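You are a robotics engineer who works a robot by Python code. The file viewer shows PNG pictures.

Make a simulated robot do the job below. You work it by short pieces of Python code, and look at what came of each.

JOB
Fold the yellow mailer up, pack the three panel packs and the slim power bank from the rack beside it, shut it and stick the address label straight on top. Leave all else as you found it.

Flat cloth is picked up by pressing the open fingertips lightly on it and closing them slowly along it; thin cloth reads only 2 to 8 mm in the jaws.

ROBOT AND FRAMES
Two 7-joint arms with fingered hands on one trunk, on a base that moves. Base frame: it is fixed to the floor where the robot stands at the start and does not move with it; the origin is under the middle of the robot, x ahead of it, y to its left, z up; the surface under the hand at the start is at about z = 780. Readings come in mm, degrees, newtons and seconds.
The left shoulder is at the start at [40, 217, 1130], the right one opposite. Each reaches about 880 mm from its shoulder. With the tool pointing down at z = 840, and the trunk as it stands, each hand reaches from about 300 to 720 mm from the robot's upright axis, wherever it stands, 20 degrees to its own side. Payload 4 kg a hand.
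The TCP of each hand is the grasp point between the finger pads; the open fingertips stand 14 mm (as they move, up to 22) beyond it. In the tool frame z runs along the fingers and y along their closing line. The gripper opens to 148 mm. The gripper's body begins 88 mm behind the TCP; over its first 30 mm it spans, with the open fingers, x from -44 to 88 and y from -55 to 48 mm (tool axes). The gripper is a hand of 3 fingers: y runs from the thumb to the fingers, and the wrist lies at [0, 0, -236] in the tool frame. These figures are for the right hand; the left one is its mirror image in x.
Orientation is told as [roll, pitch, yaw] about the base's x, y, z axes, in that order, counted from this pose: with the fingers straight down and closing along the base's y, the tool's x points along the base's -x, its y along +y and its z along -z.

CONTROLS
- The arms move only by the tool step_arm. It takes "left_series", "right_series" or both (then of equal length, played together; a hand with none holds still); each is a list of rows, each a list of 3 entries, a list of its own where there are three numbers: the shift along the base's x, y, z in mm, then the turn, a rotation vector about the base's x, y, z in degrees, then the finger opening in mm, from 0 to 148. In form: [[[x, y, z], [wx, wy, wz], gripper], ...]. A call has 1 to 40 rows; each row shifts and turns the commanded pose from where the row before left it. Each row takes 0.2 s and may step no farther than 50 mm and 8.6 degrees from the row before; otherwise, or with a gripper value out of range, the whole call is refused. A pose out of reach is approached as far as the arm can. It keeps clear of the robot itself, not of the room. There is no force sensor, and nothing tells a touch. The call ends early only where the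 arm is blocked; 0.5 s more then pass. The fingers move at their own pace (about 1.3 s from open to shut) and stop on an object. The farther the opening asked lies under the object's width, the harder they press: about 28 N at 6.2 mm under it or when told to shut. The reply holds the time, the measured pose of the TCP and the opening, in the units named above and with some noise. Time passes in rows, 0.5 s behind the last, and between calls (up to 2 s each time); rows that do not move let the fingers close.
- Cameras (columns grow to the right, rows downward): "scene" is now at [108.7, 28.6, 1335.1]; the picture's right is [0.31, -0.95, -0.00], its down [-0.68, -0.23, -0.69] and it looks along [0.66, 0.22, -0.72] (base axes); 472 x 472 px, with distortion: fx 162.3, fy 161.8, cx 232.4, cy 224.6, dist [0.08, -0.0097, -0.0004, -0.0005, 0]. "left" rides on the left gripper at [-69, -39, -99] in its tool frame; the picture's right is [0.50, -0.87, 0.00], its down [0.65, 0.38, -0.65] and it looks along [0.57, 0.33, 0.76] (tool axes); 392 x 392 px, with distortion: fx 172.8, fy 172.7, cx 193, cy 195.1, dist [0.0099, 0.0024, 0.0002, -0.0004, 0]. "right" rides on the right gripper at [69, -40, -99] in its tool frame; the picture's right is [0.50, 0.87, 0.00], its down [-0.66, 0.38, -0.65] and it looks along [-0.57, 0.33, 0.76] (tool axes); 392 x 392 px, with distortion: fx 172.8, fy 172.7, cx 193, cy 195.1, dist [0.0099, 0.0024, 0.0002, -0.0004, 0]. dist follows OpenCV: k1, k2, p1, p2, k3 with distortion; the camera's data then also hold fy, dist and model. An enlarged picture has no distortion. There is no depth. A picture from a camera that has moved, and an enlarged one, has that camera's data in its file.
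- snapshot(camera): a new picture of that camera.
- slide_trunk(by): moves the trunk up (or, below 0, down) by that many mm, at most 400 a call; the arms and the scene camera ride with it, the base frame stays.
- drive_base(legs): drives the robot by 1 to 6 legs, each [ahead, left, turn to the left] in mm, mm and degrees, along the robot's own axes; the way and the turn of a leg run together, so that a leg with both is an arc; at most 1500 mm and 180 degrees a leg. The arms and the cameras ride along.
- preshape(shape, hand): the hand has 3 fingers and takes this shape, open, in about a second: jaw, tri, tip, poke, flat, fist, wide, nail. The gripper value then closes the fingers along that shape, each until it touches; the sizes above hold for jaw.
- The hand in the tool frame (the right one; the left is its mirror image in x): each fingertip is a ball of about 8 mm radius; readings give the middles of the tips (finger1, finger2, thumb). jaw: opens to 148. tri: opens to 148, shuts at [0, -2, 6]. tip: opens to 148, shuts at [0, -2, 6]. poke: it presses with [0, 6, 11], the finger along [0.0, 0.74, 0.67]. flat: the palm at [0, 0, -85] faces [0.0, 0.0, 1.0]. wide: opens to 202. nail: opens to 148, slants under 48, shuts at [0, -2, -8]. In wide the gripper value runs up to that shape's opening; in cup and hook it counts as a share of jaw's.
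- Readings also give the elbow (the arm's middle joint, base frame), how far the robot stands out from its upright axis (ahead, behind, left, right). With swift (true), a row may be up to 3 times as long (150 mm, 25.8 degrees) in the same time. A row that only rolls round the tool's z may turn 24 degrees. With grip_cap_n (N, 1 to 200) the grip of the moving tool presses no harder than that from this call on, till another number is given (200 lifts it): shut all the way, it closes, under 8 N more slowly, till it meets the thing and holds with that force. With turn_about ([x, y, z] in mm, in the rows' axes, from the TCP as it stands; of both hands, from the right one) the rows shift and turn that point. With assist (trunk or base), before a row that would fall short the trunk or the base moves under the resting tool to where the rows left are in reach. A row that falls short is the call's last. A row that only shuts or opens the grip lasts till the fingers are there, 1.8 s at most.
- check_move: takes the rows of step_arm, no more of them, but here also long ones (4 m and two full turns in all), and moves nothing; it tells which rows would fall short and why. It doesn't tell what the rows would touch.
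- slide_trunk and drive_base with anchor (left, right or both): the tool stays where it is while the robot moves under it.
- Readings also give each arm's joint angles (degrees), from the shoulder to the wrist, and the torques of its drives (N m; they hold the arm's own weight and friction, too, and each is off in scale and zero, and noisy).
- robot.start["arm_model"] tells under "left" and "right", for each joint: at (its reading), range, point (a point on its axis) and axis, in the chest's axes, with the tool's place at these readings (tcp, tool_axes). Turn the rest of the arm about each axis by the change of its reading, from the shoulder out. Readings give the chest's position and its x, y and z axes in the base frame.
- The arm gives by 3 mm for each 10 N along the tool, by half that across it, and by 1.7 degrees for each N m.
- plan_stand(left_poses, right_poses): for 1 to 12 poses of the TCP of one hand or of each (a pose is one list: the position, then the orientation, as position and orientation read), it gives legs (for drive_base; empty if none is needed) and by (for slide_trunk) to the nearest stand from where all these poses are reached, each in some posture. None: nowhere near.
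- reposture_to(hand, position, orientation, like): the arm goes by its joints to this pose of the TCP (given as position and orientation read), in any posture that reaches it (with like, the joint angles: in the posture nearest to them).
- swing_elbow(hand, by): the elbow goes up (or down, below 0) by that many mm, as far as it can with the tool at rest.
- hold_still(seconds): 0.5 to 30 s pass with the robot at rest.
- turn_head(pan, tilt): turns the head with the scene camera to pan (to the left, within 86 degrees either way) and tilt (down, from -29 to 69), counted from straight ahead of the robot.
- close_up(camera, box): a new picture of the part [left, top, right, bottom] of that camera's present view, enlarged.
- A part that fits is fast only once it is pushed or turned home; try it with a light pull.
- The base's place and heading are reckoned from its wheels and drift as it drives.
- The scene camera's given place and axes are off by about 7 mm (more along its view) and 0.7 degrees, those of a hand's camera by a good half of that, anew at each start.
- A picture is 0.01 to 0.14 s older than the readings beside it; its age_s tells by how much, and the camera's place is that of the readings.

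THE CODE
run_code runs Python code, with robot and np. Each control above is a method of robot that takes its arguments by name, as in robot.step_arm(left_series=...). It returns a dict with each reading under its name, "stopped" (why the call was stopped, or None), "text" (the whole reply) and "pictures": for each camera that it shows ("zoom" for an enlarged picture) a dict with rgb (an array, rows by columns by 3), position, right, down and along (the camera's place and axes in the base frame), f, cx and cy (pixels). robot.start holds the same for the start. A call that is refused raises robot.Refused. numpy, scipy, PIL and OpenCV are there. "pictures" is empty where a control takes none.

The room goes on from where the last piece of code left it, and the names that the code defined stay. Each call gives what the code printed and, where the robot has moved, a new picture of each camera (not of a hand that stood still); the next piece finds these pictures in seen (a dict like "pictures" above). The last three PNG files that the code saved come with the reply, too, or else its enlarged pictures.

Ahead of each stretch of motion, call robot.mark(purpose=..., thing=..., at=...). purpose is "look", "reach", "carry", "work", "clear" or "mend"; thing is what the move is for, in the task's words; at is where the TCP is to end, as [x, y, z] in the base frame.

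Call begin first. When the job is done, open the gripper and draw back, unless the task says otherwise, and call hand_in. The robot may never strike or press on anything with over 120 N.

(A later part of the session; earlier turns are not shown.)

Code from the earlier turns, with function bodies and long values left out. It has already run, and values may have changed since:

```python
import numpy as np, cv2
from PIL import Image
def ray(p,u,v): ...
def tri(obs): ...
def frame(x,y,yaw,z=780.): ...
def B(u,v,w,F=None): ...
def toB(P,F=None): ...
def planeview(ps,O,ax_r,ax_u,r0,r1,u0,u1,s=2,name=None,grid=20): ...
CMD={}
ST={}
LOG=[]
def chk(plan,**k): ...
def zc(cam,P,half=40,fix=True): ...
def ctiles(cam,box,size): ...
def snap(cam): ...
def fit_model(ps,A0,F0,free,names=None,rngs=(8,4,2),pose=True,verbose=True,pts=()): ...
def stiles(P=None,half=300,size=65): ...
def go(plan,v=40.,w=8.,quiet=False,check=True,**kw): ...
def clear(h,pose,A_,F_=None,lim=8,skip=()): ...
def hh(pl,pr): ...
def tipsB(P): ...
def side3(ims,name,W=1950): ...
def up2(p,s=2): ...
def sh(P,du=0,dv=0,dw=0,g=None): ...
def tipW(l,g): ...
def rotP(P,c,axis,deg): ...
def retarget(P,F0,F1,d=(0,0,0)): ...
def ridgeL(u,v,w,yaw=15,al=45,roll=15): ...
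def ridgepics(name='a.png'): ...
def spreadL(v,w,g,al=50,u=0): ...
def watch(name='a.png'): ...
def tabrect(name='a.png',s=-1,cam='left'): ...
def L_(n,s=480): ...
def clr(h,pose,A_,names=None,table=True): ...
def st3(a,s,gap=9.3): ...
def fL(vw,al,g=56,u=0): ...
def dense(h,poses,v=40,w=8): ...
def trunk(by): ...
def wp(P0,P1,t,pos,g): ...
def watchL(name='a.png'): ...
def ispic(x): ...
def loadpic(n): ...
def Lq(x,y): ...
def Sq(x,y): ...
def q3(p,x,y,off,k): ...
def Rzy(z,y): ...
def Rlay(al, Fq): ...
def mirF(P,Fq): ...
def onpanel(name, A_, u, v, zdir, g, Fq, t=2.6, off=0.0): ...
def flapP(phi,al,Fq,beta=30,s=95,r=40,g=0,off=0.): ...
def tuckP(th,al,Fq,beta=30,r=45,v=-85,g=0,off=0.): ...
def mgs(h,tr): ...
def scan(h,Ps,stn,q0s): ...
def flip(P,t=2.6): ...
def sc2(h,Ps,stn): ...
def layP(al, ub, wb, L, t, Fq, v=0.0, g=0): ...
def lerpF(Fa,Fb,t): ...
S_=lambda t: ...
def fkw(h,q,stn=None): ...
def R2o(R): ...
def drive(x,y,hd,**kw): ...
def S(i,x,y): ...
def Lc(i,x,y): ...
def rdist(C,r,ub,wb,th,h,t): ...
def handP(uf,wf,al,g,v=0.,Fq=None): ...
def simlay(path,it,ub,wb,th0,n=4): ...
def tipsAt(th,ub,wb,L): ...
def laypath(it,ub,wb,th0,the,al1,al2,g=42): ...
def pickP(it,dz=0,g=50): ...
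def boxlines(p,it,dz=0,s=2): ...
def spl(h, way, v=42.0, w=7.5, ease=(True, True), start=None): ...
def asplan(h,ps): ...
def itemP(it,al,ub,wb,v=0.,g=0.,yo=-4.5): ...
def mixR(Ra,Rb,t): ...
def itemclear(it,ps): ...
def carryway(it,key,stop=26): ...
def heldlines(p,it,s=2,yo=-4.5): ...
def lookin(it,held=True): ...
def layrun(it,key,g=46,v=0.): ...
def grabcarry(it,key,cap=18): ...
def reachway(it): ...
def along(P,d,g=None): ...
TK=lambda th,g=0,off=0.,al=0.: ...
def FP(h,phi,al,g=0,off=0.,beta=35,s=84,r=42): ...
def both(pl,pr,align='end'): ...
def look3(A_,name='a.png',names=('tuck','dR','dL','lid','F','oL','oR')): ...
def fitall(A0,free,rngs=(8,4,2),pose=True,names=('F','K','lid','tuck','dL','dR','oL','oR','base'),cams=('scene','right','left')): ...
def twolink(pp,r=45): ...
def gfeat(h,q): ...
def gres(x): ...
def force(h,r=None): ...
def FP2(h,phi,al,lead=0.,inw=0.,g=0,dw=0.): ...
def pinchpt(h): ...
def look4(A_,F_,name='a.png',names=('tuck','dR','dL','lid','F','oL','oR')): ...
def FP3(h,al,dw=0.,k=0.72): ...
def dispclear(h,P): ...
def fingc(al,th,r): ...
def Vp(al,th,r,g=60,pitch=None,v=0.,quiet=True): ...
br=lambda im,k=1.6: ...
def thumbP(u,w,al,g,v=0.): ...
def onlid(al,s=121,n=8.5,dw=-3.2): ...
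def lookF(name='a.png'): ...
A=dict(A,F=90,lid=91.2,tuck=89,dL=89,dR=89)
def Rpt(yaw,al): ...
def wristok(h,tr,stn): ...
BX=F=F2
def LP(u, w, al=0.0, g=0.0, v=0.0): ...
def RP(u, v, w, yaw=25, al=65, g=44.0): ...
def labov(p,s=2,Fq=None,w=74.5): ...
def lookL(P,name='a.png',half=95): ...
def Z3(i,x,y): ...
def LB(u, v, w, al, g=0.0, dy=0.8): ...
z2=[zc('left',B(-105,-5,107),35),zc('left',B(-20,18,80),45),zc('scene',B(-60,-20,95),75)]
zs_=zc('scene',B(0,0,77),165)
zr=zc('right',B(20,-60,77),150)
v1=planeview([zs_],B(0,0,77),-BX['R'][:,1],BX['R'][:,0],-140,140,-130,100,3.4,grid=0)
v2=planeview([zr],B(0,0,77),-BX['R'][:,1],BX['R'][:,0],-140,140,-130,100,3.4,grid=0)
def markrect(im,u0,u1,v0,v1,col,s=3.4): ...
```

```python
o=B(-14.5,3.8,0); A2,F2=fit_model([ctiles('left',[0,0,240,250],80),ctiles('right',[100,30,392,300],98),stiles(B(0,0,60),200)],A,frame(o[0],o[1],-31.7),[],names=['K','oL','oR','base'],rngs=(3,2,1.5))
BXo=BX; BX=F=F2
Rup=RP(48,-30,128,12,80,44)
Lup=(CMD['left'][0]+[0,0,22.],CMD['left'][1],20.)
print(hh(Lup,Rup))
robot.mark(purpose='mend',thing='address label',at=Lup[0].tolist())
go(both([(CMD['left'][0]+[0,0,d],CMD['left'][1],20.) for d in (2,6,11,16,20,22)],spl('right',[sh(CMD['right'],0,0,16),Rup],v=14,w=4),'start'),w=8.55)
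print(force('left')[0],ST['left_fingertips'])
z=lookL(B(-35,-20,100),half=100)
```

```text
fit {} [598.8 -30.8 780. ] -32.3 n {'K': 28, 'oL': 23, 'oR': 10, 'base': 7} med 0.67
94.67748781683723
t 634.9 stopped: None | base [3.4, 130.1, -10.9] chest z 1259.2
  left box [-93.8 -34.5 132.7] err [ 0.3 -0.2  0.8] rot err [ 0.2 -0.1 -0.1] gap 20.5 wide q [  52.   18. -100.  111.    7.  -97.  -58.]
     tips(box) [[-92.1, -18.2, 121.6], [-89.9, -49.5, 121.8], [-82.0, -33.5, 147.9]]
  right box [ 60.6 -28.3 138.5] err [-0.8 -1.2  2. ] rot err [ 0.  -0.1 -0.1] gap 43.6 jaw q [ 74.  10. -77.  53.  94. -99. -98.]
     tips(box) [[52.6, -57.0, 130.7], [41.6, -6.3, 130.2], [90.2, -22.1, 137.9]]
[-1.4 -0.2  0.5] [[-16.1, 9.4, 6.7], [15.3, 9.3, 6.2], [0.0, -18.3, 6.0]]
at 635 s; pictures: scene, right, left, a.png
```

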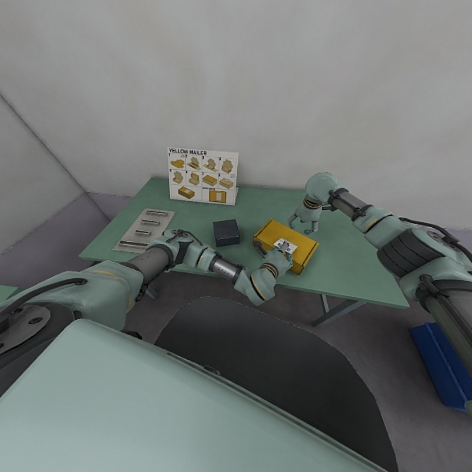

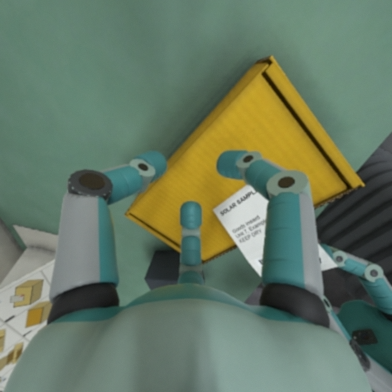

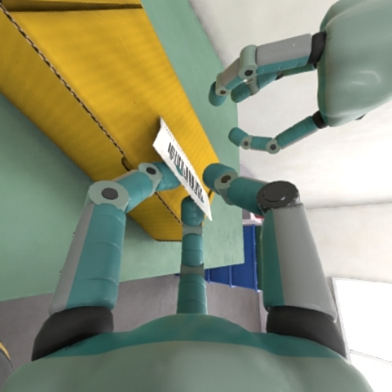

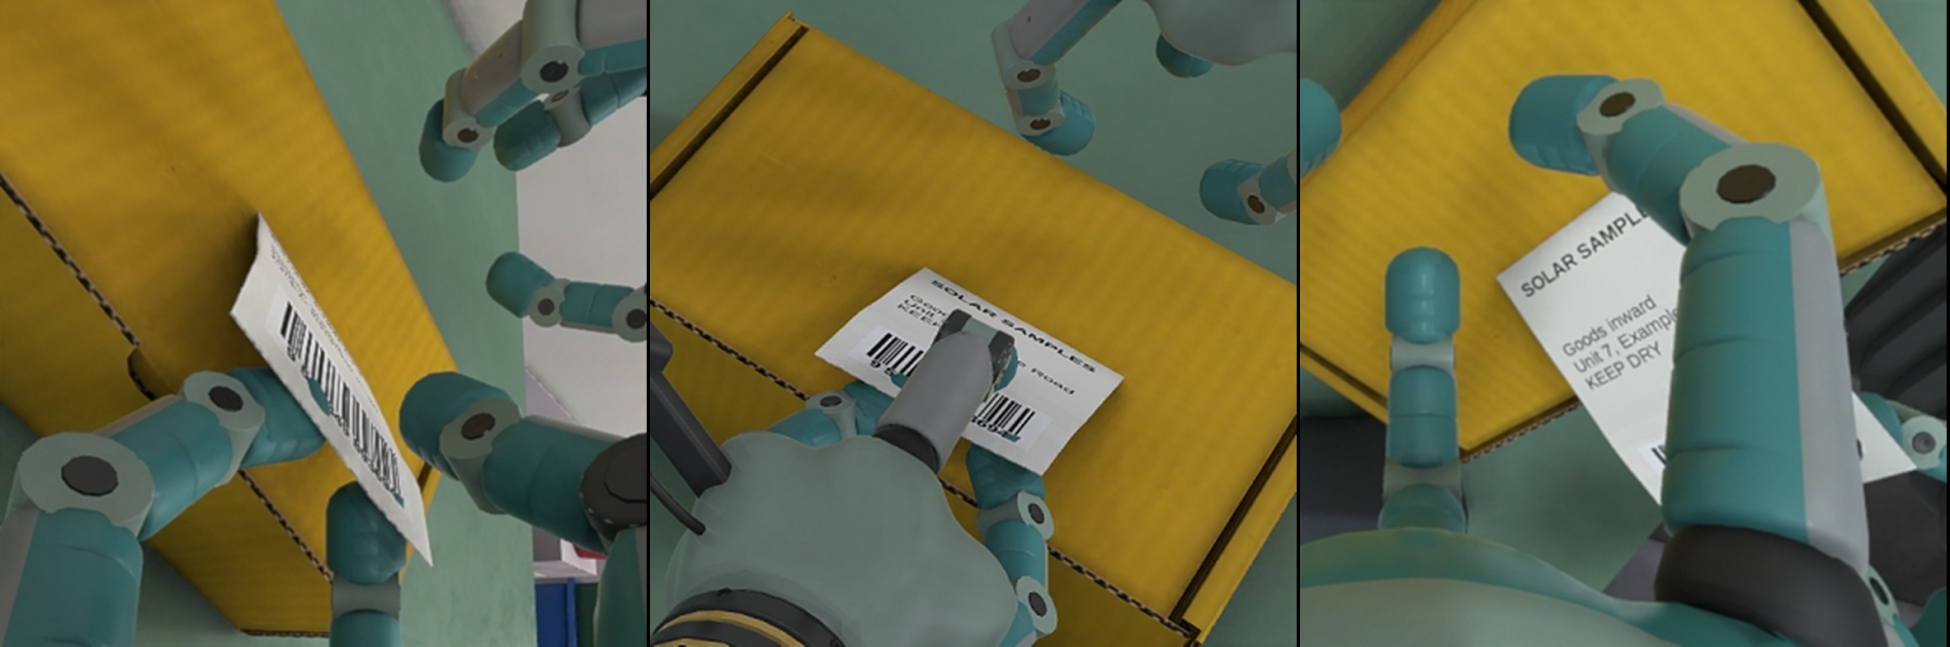

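```python
z=lookL(B(-40,-20,100),'a.png',95)
s0=snap('scene'); l0=snap('left'); r0=snap('right')
side3([cv2.resize(p['rgb'],(900,900),interpolation=cv2.INTER_CUBIC) for p in (l0,r0)],'b.png')
Image.fromarray(cv2.resize(s0['rgb'],(1100,1100),interpolation=cv2.INTER_CUBIC)).save('c.png')
print(force('left'),force('right'))
print(ST['text'])
```

```text
(array([-1.4, -0.2,  0.5]), array([-0.5, -0.2,  0.1,  0.4,  0. , -0. , -0.1])) (array([-0.9, -0.3,  0.9]), array([ 0.3, -0.5,  0.2, -0.2,  0.1, -0.1,  0.1]))
time_s: 634.9
left_position: [501.1, -9.8, 912.7]
left_orientation: [-70.1, -0.2, 62.6]
left_finger_gap: 20.5
left_shape: wide
left_fingertips: [[-16.1, 9.4, 6.7], [15.3, 9.3, 6.2], [0.0, -18.3, 6.0]]
left_joint angles: [52.3, 17.5, -99.9, 110.9, 7.2, -97.3, -58.4]
left_joint torques: [13.84, -1.36, 5.39, 4.0, -0.71, -0.36, 0.02]
left_elbow: [369.6, 360.3, 1036.0]
right_position: [634.9, -87.2, 918.5]
right_orientation: [-10.1, 0.0, 69.6]
right_finger_gap: 43.6
right_shape: jaw
right_fingertips: [[26.4, 14.9, 5.3], [-25.5, 15.3, 5.7], [0.0, -29.6, 5.9]]
right_joint angles: [74.4, 9.6, -77.0, 53.2, 93.9, -98.9, -97.6]
right_joint torques: [21.22, 0.57, 4.34, 1.84, 0.11, -0.11, -0.13]
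right_elbow: [338.9, -188.9, 1171.6]
left joints allow a turn about the tool's z of: [170.0, -160.0]
right joints allow a turn about the tool's z of: [270.0, -70.0]
trunk travel left (down, up): [-431.0, 75.0]
robot x, y, heading: [3.4, 130.1, -10.9]
stands out: [728.0, 276.0, 358.0, 324.0]
chest position: [6.7, 126.7, 1259.2]
chest axes: [[0.9816, -0.1911, -0.0049], [0.1911, 0.9816, -0.0001], [0.0049, -0.0009, 1.0]]
head pan, tilt: [19.9, 48.0]
at 635 s; pictures: a.png, b.png, c.png
```

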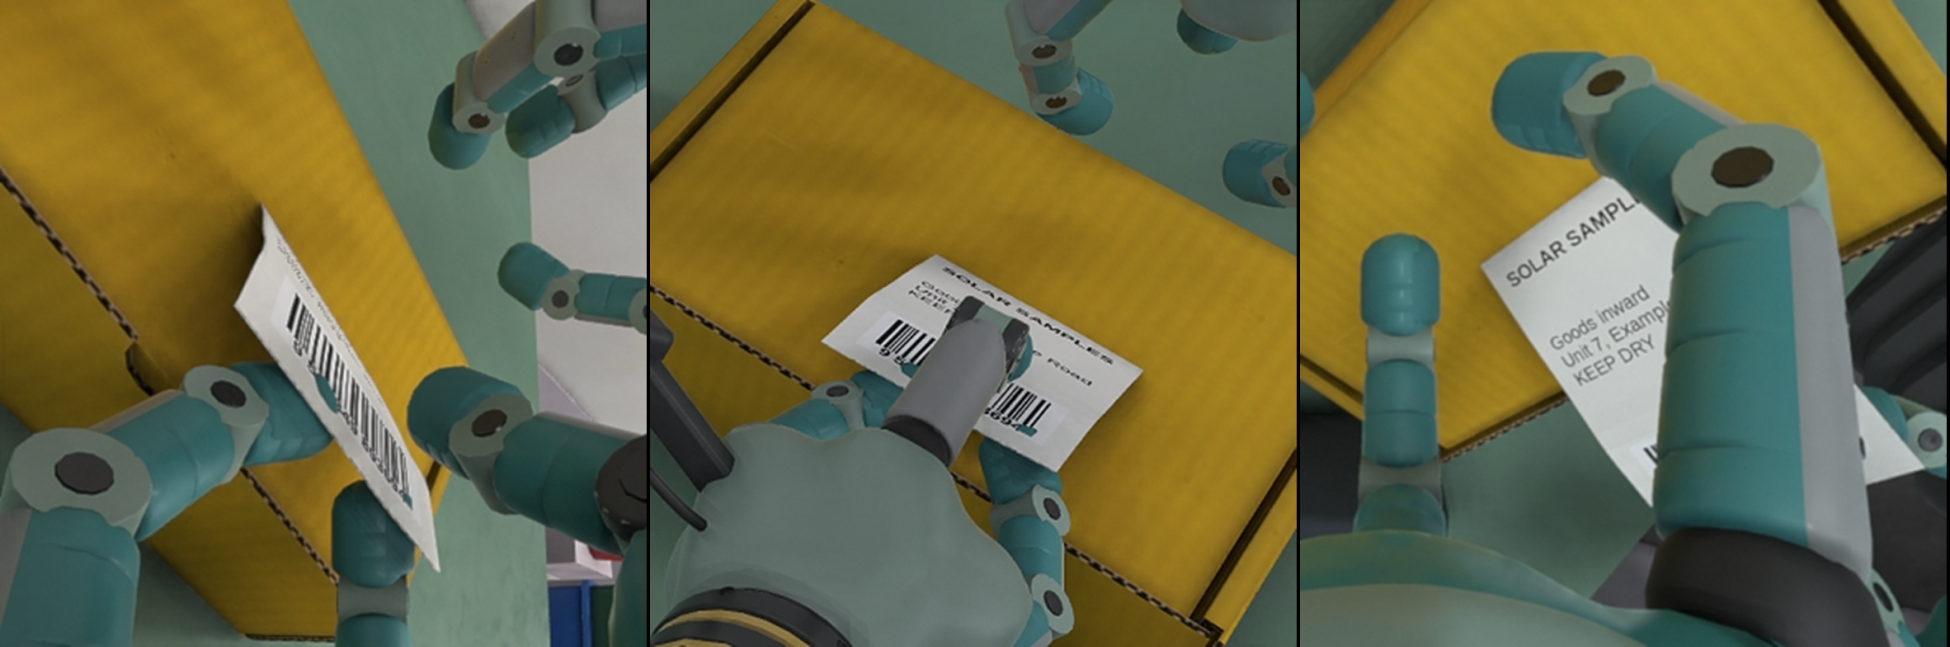

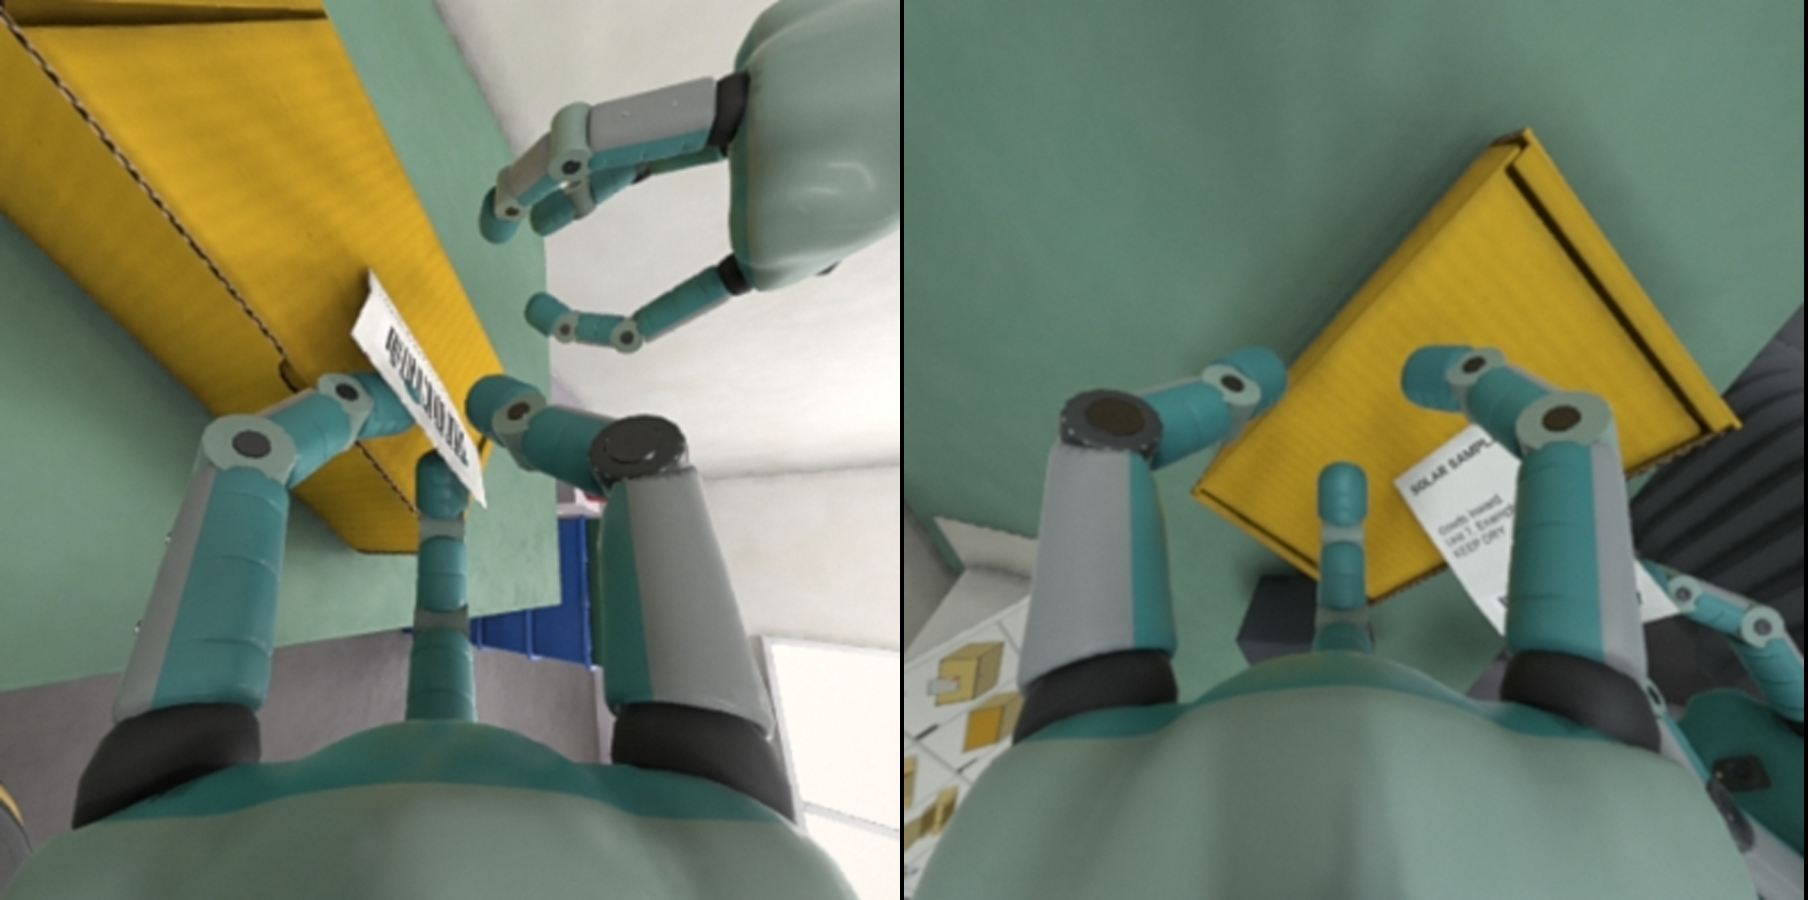

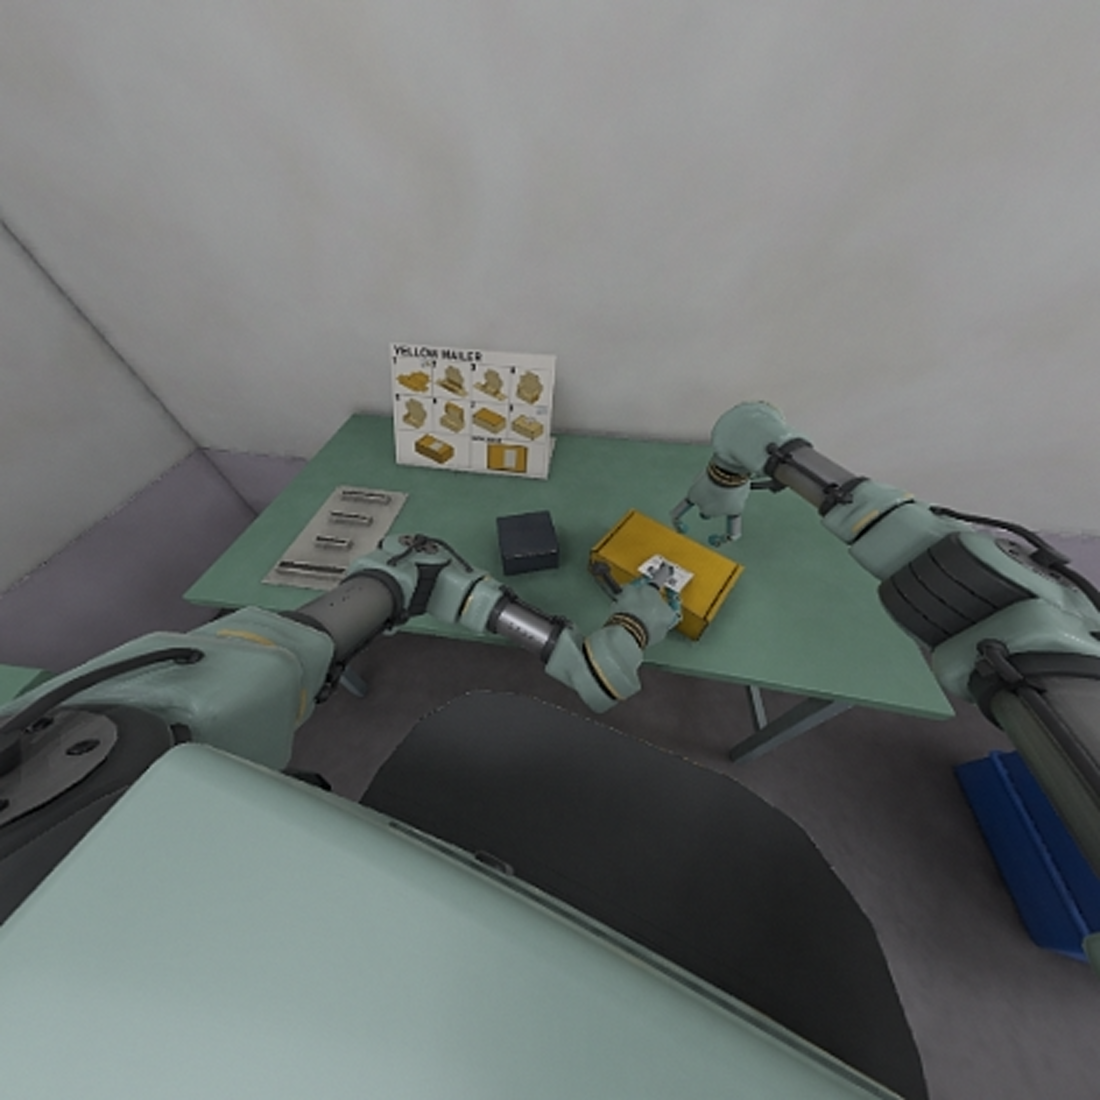

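```python
for nm,o in dict(FL=[(0,263,204),(1,937,255),(2,1481,266)],NL=[(0,235,304),(1,822,342)],NR=[(0,438,571),(1,1059,472)]).items():
    X,e=tri([Z3(*a) for a in o]); print(nm,np.round(toB(X),1),np.round(e,1))
def onw(p,u,v,w):
    d=ray(p,u,v); t=(780+w-p['position'][2])/d[2]; return toB(p['position']+t*d)
for w in (76,78,82,86):
    print(w,np.round(onw(*Z3(1,937,255),w),1),np.round(onw(*Z3(1,1141,371),w),1),np.round(onw(*Z3(2,1481,266),w),1),np.round(onw(*Z3(0,263,204),w),1))
ims=[]
for cam in ('scene','right','left'):
    p=zc(cam,B(0,0,77),175)
    im=planeview([p],B(0,0,76.5),-BX['R'][:,1],BX['R'][:,0],-140,140,-130,100,3.4,grid=0); markrect(im,-73,77,-110,110,(255,0,0)); markrect(im,-57,57,-58,18,(0,0,255)); ims.append(im)
side3(ims[:2],'a.png'); Image.fromarray(ims[2]).save('b.png')
```

```text
FL [-4.2 12.1 77.6] [0.2 0.1 0.2]
NL [-100.7   10.1  131.7] [0.3 0.3]
NR [-96.6 -66.5 133.5] [0.2 0.2]
76 [-3.  12.5 76. ] [ -1.6 -62.8  76. ] [-5.  13.3 76. ] [-2.2 11.7 76. ]
78 [-4.6 12.1 78. ] [ -3.2 -63.   78. ] [-3.9 12.1 78. ] [-4.9 12.  78. ]
82 [-7.9 11.2 82. ] [ -6.5 -63.4  82. ] [-1.6  9.6 82. ] [-10.4  12.5  82. ]
86 [-11.2  10.3  86. ] [ -9.8 -63.7  86. ] [ 0.7  7.1 86. ] [-15.8  13.1  86. ]
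at 635 s; pictures: a.png, b.png
```

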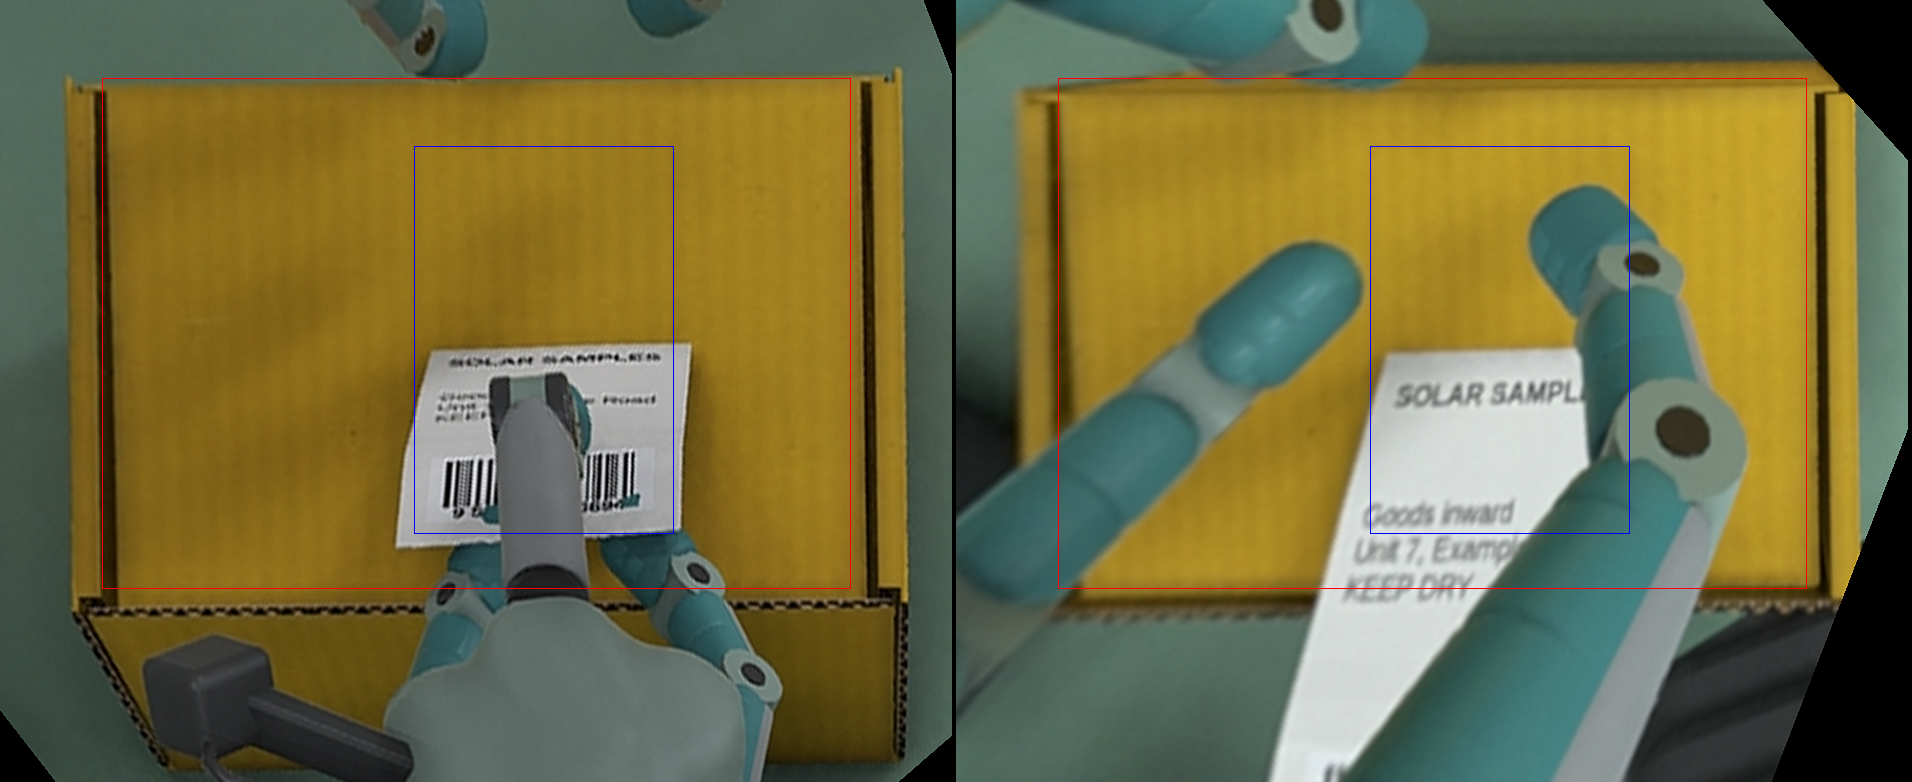

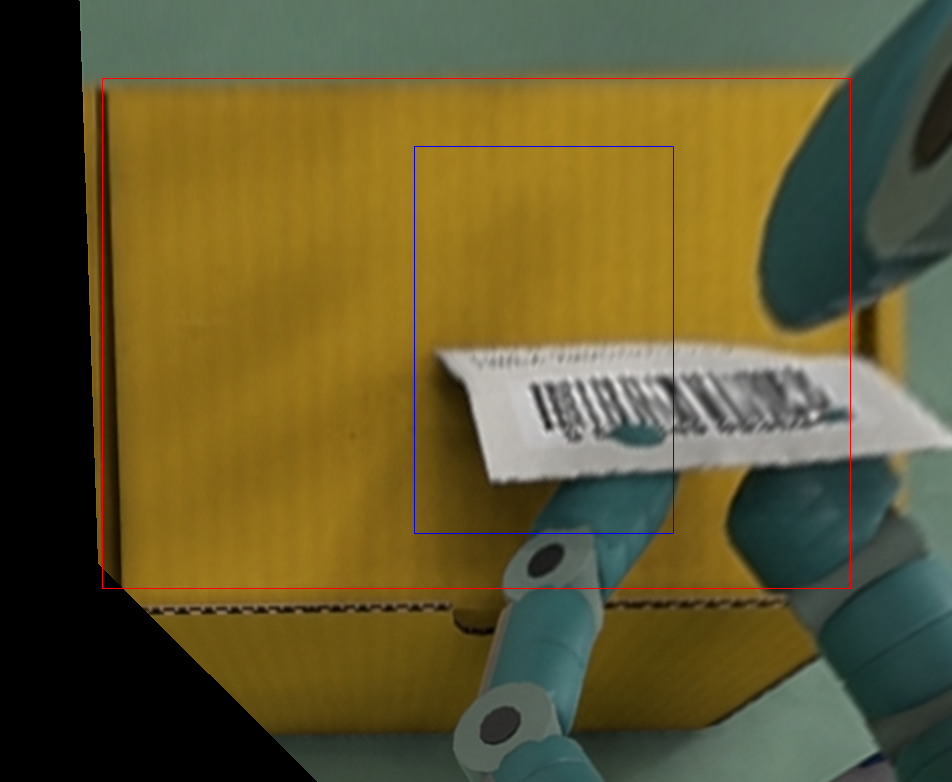

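```python
BX0=BX
o=B(-2,-2,0); BX=F=frame(o[0],o[1],BX0['yaw']+0.8); print(BX['o'],BX['yaw'])
pl=zc('left',B(-50,0,110),70); ps=zc('scene',B(0,0,77),170)
# side view of the label's left edge from the left camera, on the plane v=13.5
im=planeview([pl],B(0,13.5,0),BX['R'][:,0],np.array([0,0,1.]),-120,20,60,150,7,grid=10,name='a.png')
im=planeview([ps],B(0,0,76.5),-BX['R'][:,1],BX['R'][:,0],-140,140,-130,100,3.4,grid=0); markrect(im,-73,77,-110,110,(255,0,0)); markrect(im,-57,57,-58,18,(0,0,255)); Image.fromarray(im).save('b.png')
q=zc('left',B(-90,-25,128),28); Image.fromarray(up2(q)).save('c.png')
print(toB(pl['position']),tipsB(CMD['left']),toB(CMD['left'][0]))
```

```text
[596.1 -31.5 780. ] -31.541186942969635
[-177.9   34.1  206.3] [[-89, -46, 121], [-91, -15, 121], [-81, -30, 147]] [-92.5 -31.  131.9]
at 635 s; pictures: a.png, b.png, c.png
```

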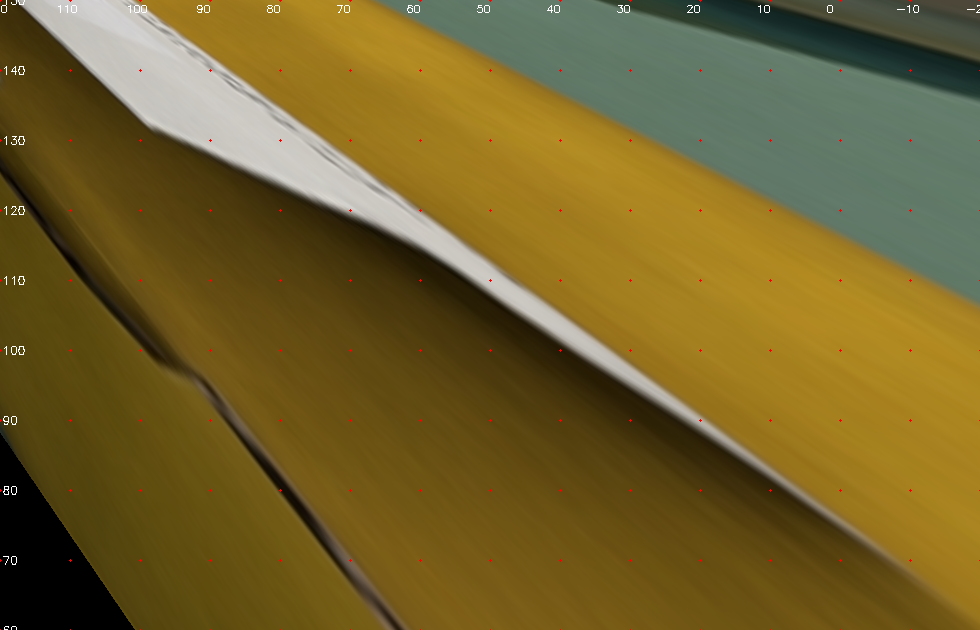

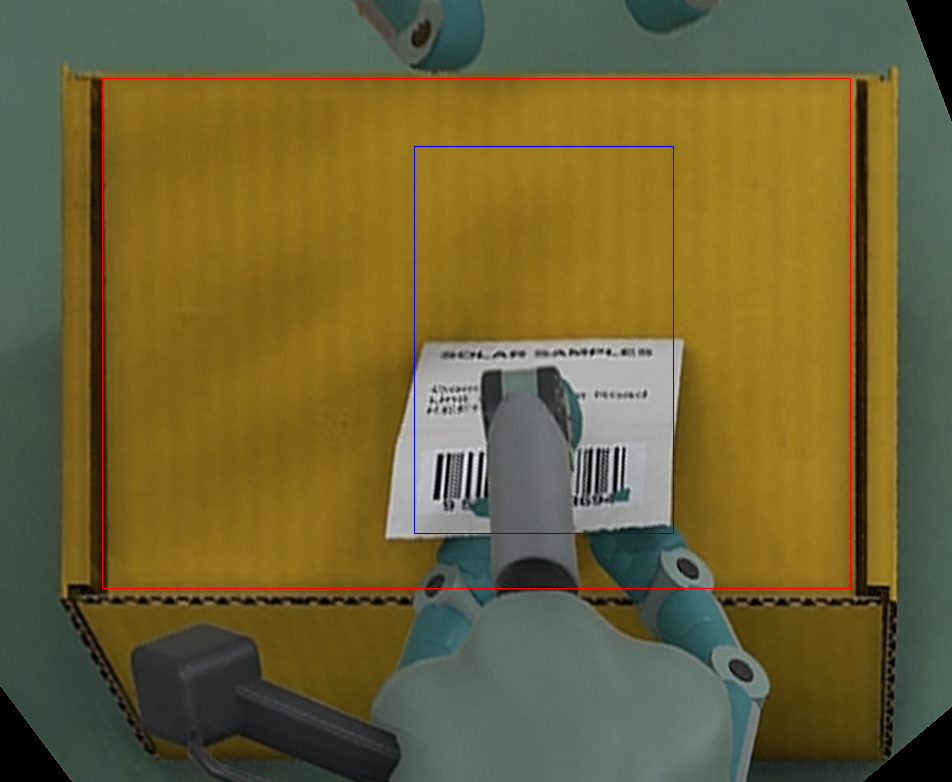

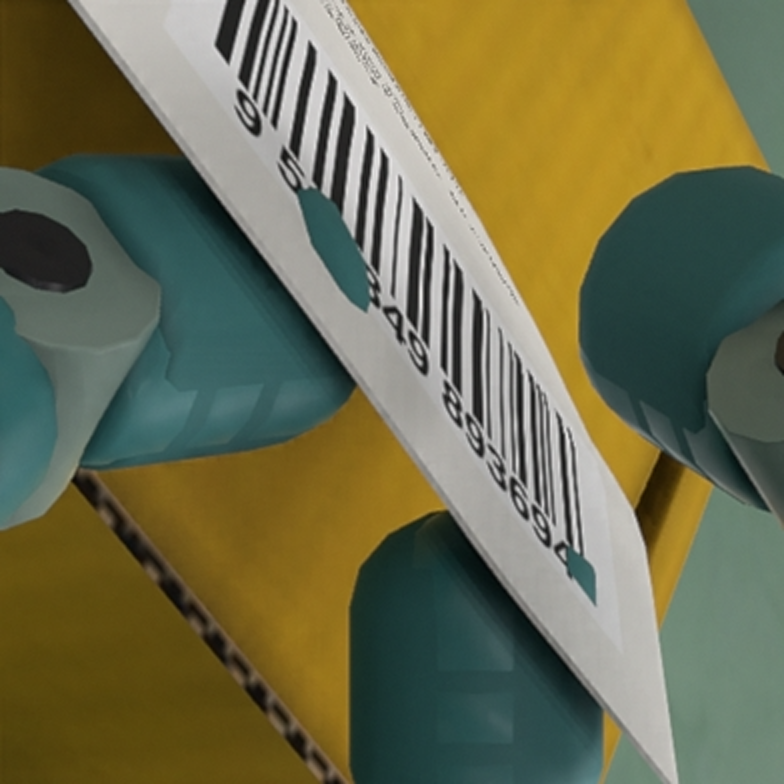

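```python
P0=tuple(CMD['left']); H1=np.array([-63,-24.5,116.5])
def LH(u,v,w,pitch,dyaw=-0.6,roll=0.):
    P=rotP(P0,H1,(0,0,1),dyaw); P=rotP(P,H1,(0,1,0),pitch-20); P=rotP(P,H1,(1,0,0),roll); return sh(P,*(np.array([u,v,w])-H1))
print(clear('left',P0,A,BX,25))
for pit in (28,32,36,40,45):
    P=LH(-16.5,-20,77,pit); print(pit,tipsB(P),clear('left',P,A,BX,14))
    for uf,g in ((0,44),(6,36),(10,30)):
        print('     ',uf,g,[round(hh(P,RP(uf,-20,85,y,90,g)),1) for y in (0,12,25)],[round(hh(P,RP(uf,-20,85,y,96,g)),1) for y in (0,12,25)])
way=[LH(-50,-23,126,19),LH(-15,-20.5,126,19),LH(-4.7,-20,117,20),LH(-11,-20,100,26),LH(-16.5,-20,77,36)]
for pit in (36,42):
    way[-1]=LH(-16.5,-20,77,pit)
    try: print(chk(asplan('left',spl('left',way,v=20,w=5))))
    except Exception as e: print(e)
for y in (0,12,25):
    print(y,chk(asplan('right',spl('right',[RP(15,-22,110,y,88,36),RP(6,-20,70,y,90,36)],v=20,w=5))))
```

```text
28 [[-42, -42, 86], [-44, -10, 86], [-30, -25, 109]] f1.d/lid:2 f2.d/lid:2 f1.m/F:2 f1.tip/lid:3 f1.m/lid:3 f2.tip/lid:3 f2.m/F:3
      0 44 [np.float64(23.2), np.float64(23.6), np.float64(16.4)] [np.float64(24.3), np.float64(24.4), np.float64(17.5)]
      6 36 [np.float64(24.6), np.float64(27.4), np.float64(20.1)] [np.float64(26.0), np.float64(28.6), np.float64(21.7)]
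      10 30 [np.float64(25.8), np.float64(27.7), np.float64(20.6)] [np.float64(27.3), np.float64(29.2), np.float64(22.2)]
32 [[-41, -42, 87], [-43, -10, 88], [-28, -25, 110]] f1.d/lid:4 f1.tip/lid:4 f2.d/lid:5 f2.tip/lid:5 f1.m/lid:6 f1.m/F:6 f2.m/F:7
      0 44 [np.float64(22.1), np.float64(22.7), np.float64(15.4)] [np.float64(23.2), np.float64(23.6), np.float64(16.5)]
      6 36 [np.float64(23.2), np.float64(26.4), np.float64(18.9)] [np.float64(24.6), np.float64(27.6), np.float64(20.5)]
      10 30 [np.float64(24.3), np.float64(26.6), np.float64(19.7)] [np.float64(25.7), np.float64(28.0), np.float64(21.2)]
36 [[-40, -42, 89], [-42, -10, 89], [-25, -25, 111]] f1.tip/lid:6 f1.d/lid:6 f2.tip/lid:7 f2.d/lid:7 f1.m/lid:9 f2.m/lid:10 f1.m/F:10
      0 44 [np.float64(21.0), np.float64(21.8), np.float64(14.4)] [np.float64(22.0), np.float64(22.8), np.float64(15.5)]
      6 36 [np.float64(21.9), np.float64(25.3), np.float64(17.7)] [np.float64(23.1), np.float64(26.6), np.float64(19.3)]
      10 30 [np.float64(22.7), np.float64(25.6), np.float64(18.9)] [np.float64(24.1), np.float64(26.9), np.float64(20.3)]
40 [[-39, -42, 91], [-41, -10, 91], [-23, -25, 112]] f1.tip/lid:8 f1.d/lid:8 f2.tip/lid:8 f2.d/lid:9 f1.m/lid:12 f2.m/lid:13
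      0 44 [np.float64(19.7), np.float64(20.8), np.float64(13.3)] [np.float64(20.9), np.float64(21.8), np.float64(14.5)]
      6 36 [np.float64(20.6), np.float64(24.2), np.float64(16.5)] [np.float64(21.7), np.float64(25.6), np.float64(18.1)]
      10 30 [np.float64(21.3), np.float64(24.6), np.float64(18.2)] [np.float64(22.6), np.float64(25.8), np.float64(19.5)]
45 [[-38, -42, 92], [-40, -10, 93], [-20, -25, 112]] f1.tip/lid:9 f2.tip/lid:10 f1.d/lid:10 f2.d/lid:12
      0 44 [np.float64(14.8), np.float64(18.0), np.float64(11.9)] [np.float64(19.7), np.float64(20.6), np.float64(13.3)]
      6 36 [np.float64(17.4), np.float64(21.0), np.float64(15.0)] [np.float64(20.1), np.float64(24.2), np.float64(16.6)]
      10 30 [np.float64(18.9), np.float64(22.3), np.float64(17.3)] [np.float64(20.7), np.float64(24.6), np.float64(18.7)]
9 rows: every row is in reach
left fingertips at the last pose, as now bent (base frame): [[555.0, -18.0, 871.0], [540.0, -46.0, 869.0], [561.0, -40.0, 891.0]]
{'stopped': None, 'text': 'every row is in reach\nleft fingertips at the last pose, as now bent (base frame): [[555.0, -18.0, 871.0], [540.0, -46.0, 869.0], [561.0, -40.0, 891.0]]', 'every row is in reach': '', 'left fingertips at the last pose, as now bent (base frame)': [[555.0, -18.0, 871.0], [540.0, -46.0, 869.0], [561.0, -40.0, 891.0]], 'pictures': {}}
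11 rows: every row is in reach
left fingertips at the last pose, as now bent (base frame): [[556.0, -19.0, 873.0], [541.0, -46.0, 871.0], [564.0, -42.0, 892.0]]
{'stopped': None, 'text': 'every row is in reach\nleft fingertips at the last pose, as now bent (base frame): [[556.0, -19.0, 873.0], [541.0, -46.0, 871.0], [564.0, -42.0, 892.0]]', 'every row is in reach': '', 'left fingertips at the last pose, as now bent (base frame)': [[556.0, -19.0, 873.0], [541.0, -46.0, 871.0], [564.0, -42.0, 892.0]], 'pictures': {}}
8 rows: every row is in reach
right fingertips at the last pose, as now bent (base frame): [[574.0, -75.0, 851.0], [602.0, -30.0, 851.0], [626.0, -75.0, 851.0]]
0 {'stopped': None, 'text': 'every row is in reach\nright fingertips at the last pose, as now bent (base frame): [[574.0, -75.0, 851.0], [602.0, -30.0, 851.0], [626.0, -75.0, 851.0]]', 'every row is in reach': '', 'right fingertips at the last pose, as now bent (base frame)': [[574.0, -75.0, 851.0], [602.0, -30.0, 851.0], [626.0, -75.0, 851.0]], 'pictures': {}}
7 rows: every row is in reach
right fingertips at the last pose, as now bent (base frame): [[579.0, -78.0, 851.0], [596.0, -28.0, 851.0], [630.0, -67.0, 851.0]]
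12 {'stopped': None, 'text': 'every row is in reach\nright fingertips at the last pose, as now bent (base frame): [[579.0, -78.0, 851.0], [596.0, -28.0, 851.0], [630.0, -67.0, 851.0]]', 'every row is in reach': '', 'right fingertips at the last pose, as now bent (base frame)': [[579.0, -78.0, 851.0], [596.0, -28.0, 851.0], [630.0, -67.0, 851.0]], 'pictures': {}}
8 rows: every row is in reach
right fingertips at the last pose, as now bent (base frame): [[585.0, -80.0, 851.0], [591.0, -27.0, 851.0], [632.0, -58.0, 851.0]]
25 {'stopped': None, 'text': 'every row is in reach\nright fingertips at the last pose, as now bent (base frame): [[585.0, -80.0, 851.0], [591.0, -27.0, 851.0], [632.0, -58.0, 851.0]]', 'every row is in reach': '', 'right fingertips at the last pose, as now bent (base frame)': [[585.0, -80.0, 851.0], [591.0, -27.0, 851.0], [632.0, -58.0, 851.0]], 'pictures': {}}
at 635 s; pictures: scene
```

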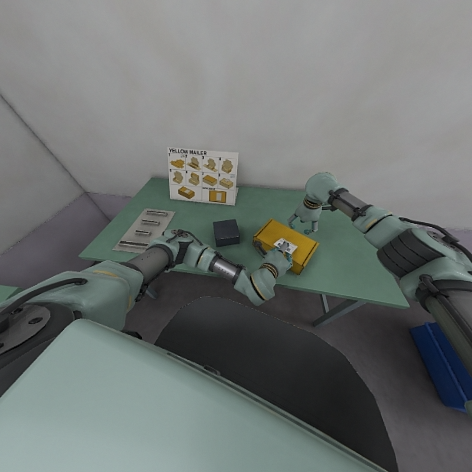

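```python
way=[LH(-61,-24.3,122.5,19.5,-0.1),LH(-35,-22,126,19.5,-0.4),LH(-5,-20,120.5,20)]
ps=spl('left',way,v=16,w=5)
print([round(hh(P,CMD['right'])) for P in ps])
assert min(hh(P,CMD['right']) for P in ps)>8
robot.mark(purpose='mend',thing='address label',at=[float(x) for x in ps[-1][0]])
go(asplan('left',ps))
print(force('left'))
z=lookL(B(10,-20,95),'a.png',85)
p=zc('scene',B(0,0,77),170); im=planeview([p],B(0,0,77),-BX['R'][:,1],BX['R'][:,0],-140,140,-130,100,3.4,grid=0); markrect(im,-73,77,-110,110,(255,0,0)); markrect(im,-56,56,-58,18,(0,0,255)); Image.fromarray(im).save('b.png')
```

```text
[93, 84, 71, 59, 51, 46, 43]
t 637.1 stopped: None | base [3.4, 130.1, -10.9] chest z 1259.2
  left box [-34.8 -27.3 135.9] err [-0.2 -1.1 -0. ] rot err [ 0.1 -0.1  0.1] gap 20.4 wide q [  58.   15. -100.  101.    8.  -87.  -60.]
     tips(box) [[-32.8, -11.0, 124.8], [-31.2, -42.4, 125.0], [-23.0, -26.5, 151.1]]
  right box [ 62.4 -27.4 138.5] err [-0.7 -1.3  2. ] rot err [ 0.  -0.1 -0.1] gap 43.6 jaw q [ 74.  10. -77.  53.  94. -99. -98.]
     tips(box) [[54.0, -55.9, 130.7], [43.6, -5.1, 130.2], [92.0, -21.5, 137.9]]
(array([ 1.4, -0.2, -0.6]), array([ 0.8,  0. , -0.2, -0.2,  0.1,  0.1, -0.1]))
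at 637 s; pictures: scene, left, a.png, b.png
```

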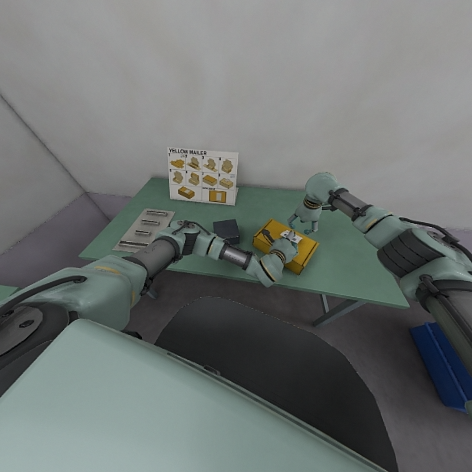

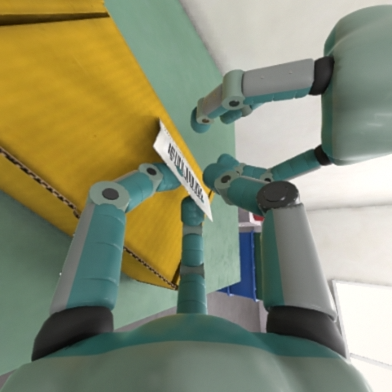

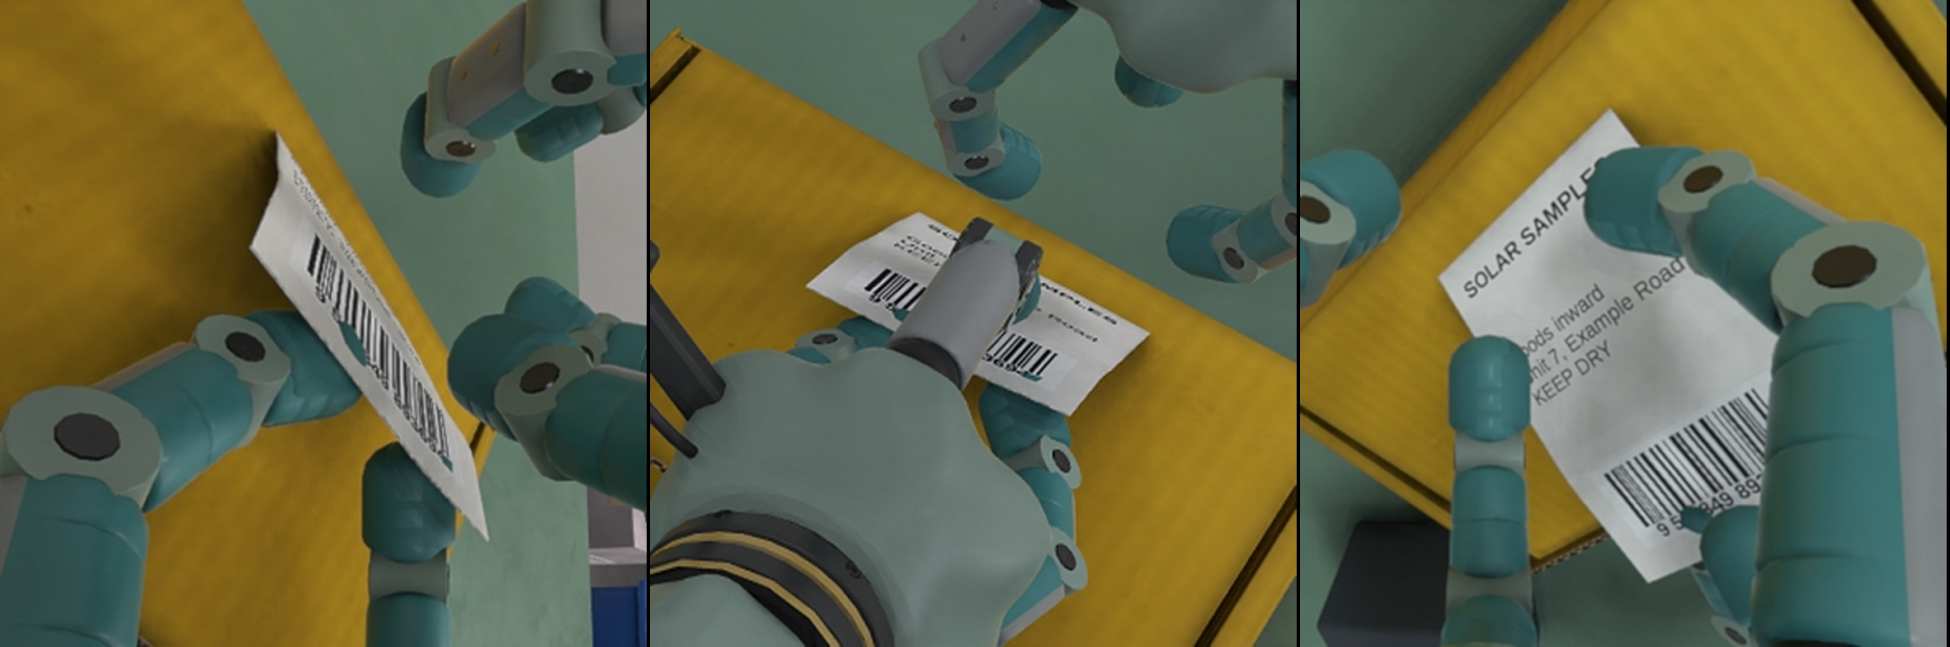

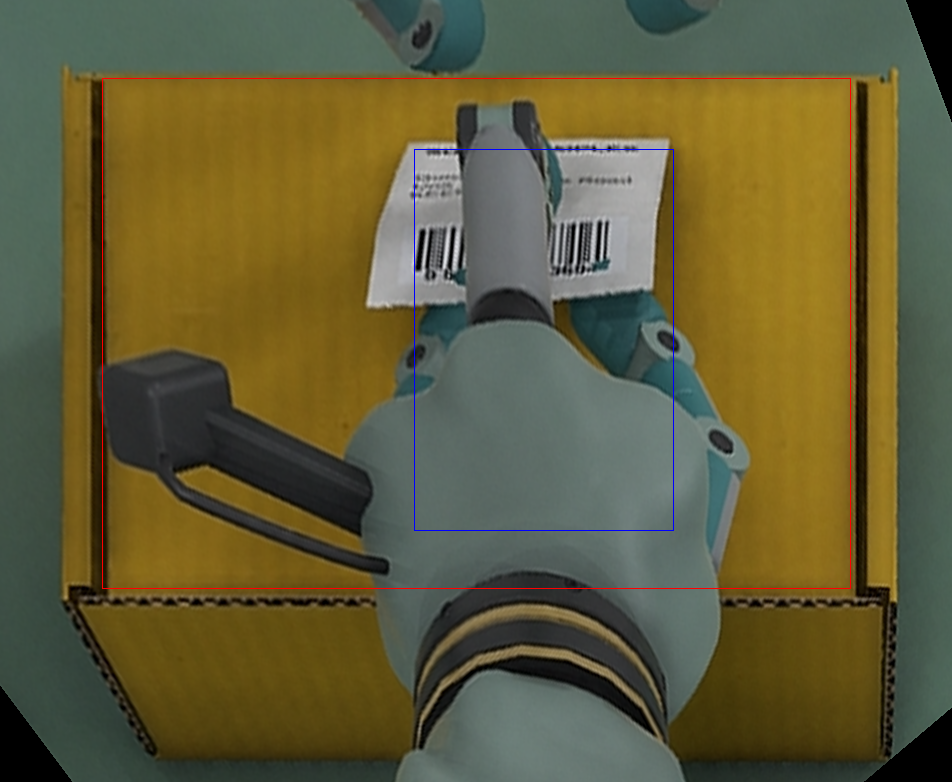

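```python
C={}
for nm,o in dict(FL=[(0,276,130),(1,918,212),(2,1439,278)],FR=[(1,1150,333),(2,1613,109)],NL=[(0,250,246),(1,806,286),(2,1648,583)],NR=[(0,488,541),(1,1070,416)],H1L=[(1,856,245),(2,1576,487),(0,277,182)]).items():
    X,e=tri([Z3(*a) for a in o]); C[nm]=toB(X); print(nm,np.round(toB(X),1),np.round(e,1))
print(np.linalg.norm(C['FL']-C['H1L']),np.linalg.norm(C['NL']-C['H1L']),np.linalg.norm(C['FL']-C['FR']),np.linalg.norm(C['NL']-C['NR']))
p=zc('right',B(40,-20,77),120); im=planeview([p],B(0,0,77.3),-BX['R'][:,1],BX['R'][:,0],-140,140,-130,100,3.4,grid=0); markrect(im,-73,77,-110,110,(255,0,0)); markrect(im,-56,56,-58,18,(0,0,255)); Image.fromarray(im).save('b.png')
```

```text
FL [55.6 19.6 80. ] [1.1 0.2 0.9]
FR [ 56.4 -57.   80.8] [0.3 0.3]
NL [-40.9  18.4 137.1] [1.5 0.6 0.9]
NR [-35.7 -57.6 138.9] [0.8 0.8]
H1L [ -8.4  18.2 123.2] [1.3 1.5 1.9]
77.24676325088029 35.342660945217354 76.52717233281015 76.20913352485834
at 637 s; pictures: b.png
```

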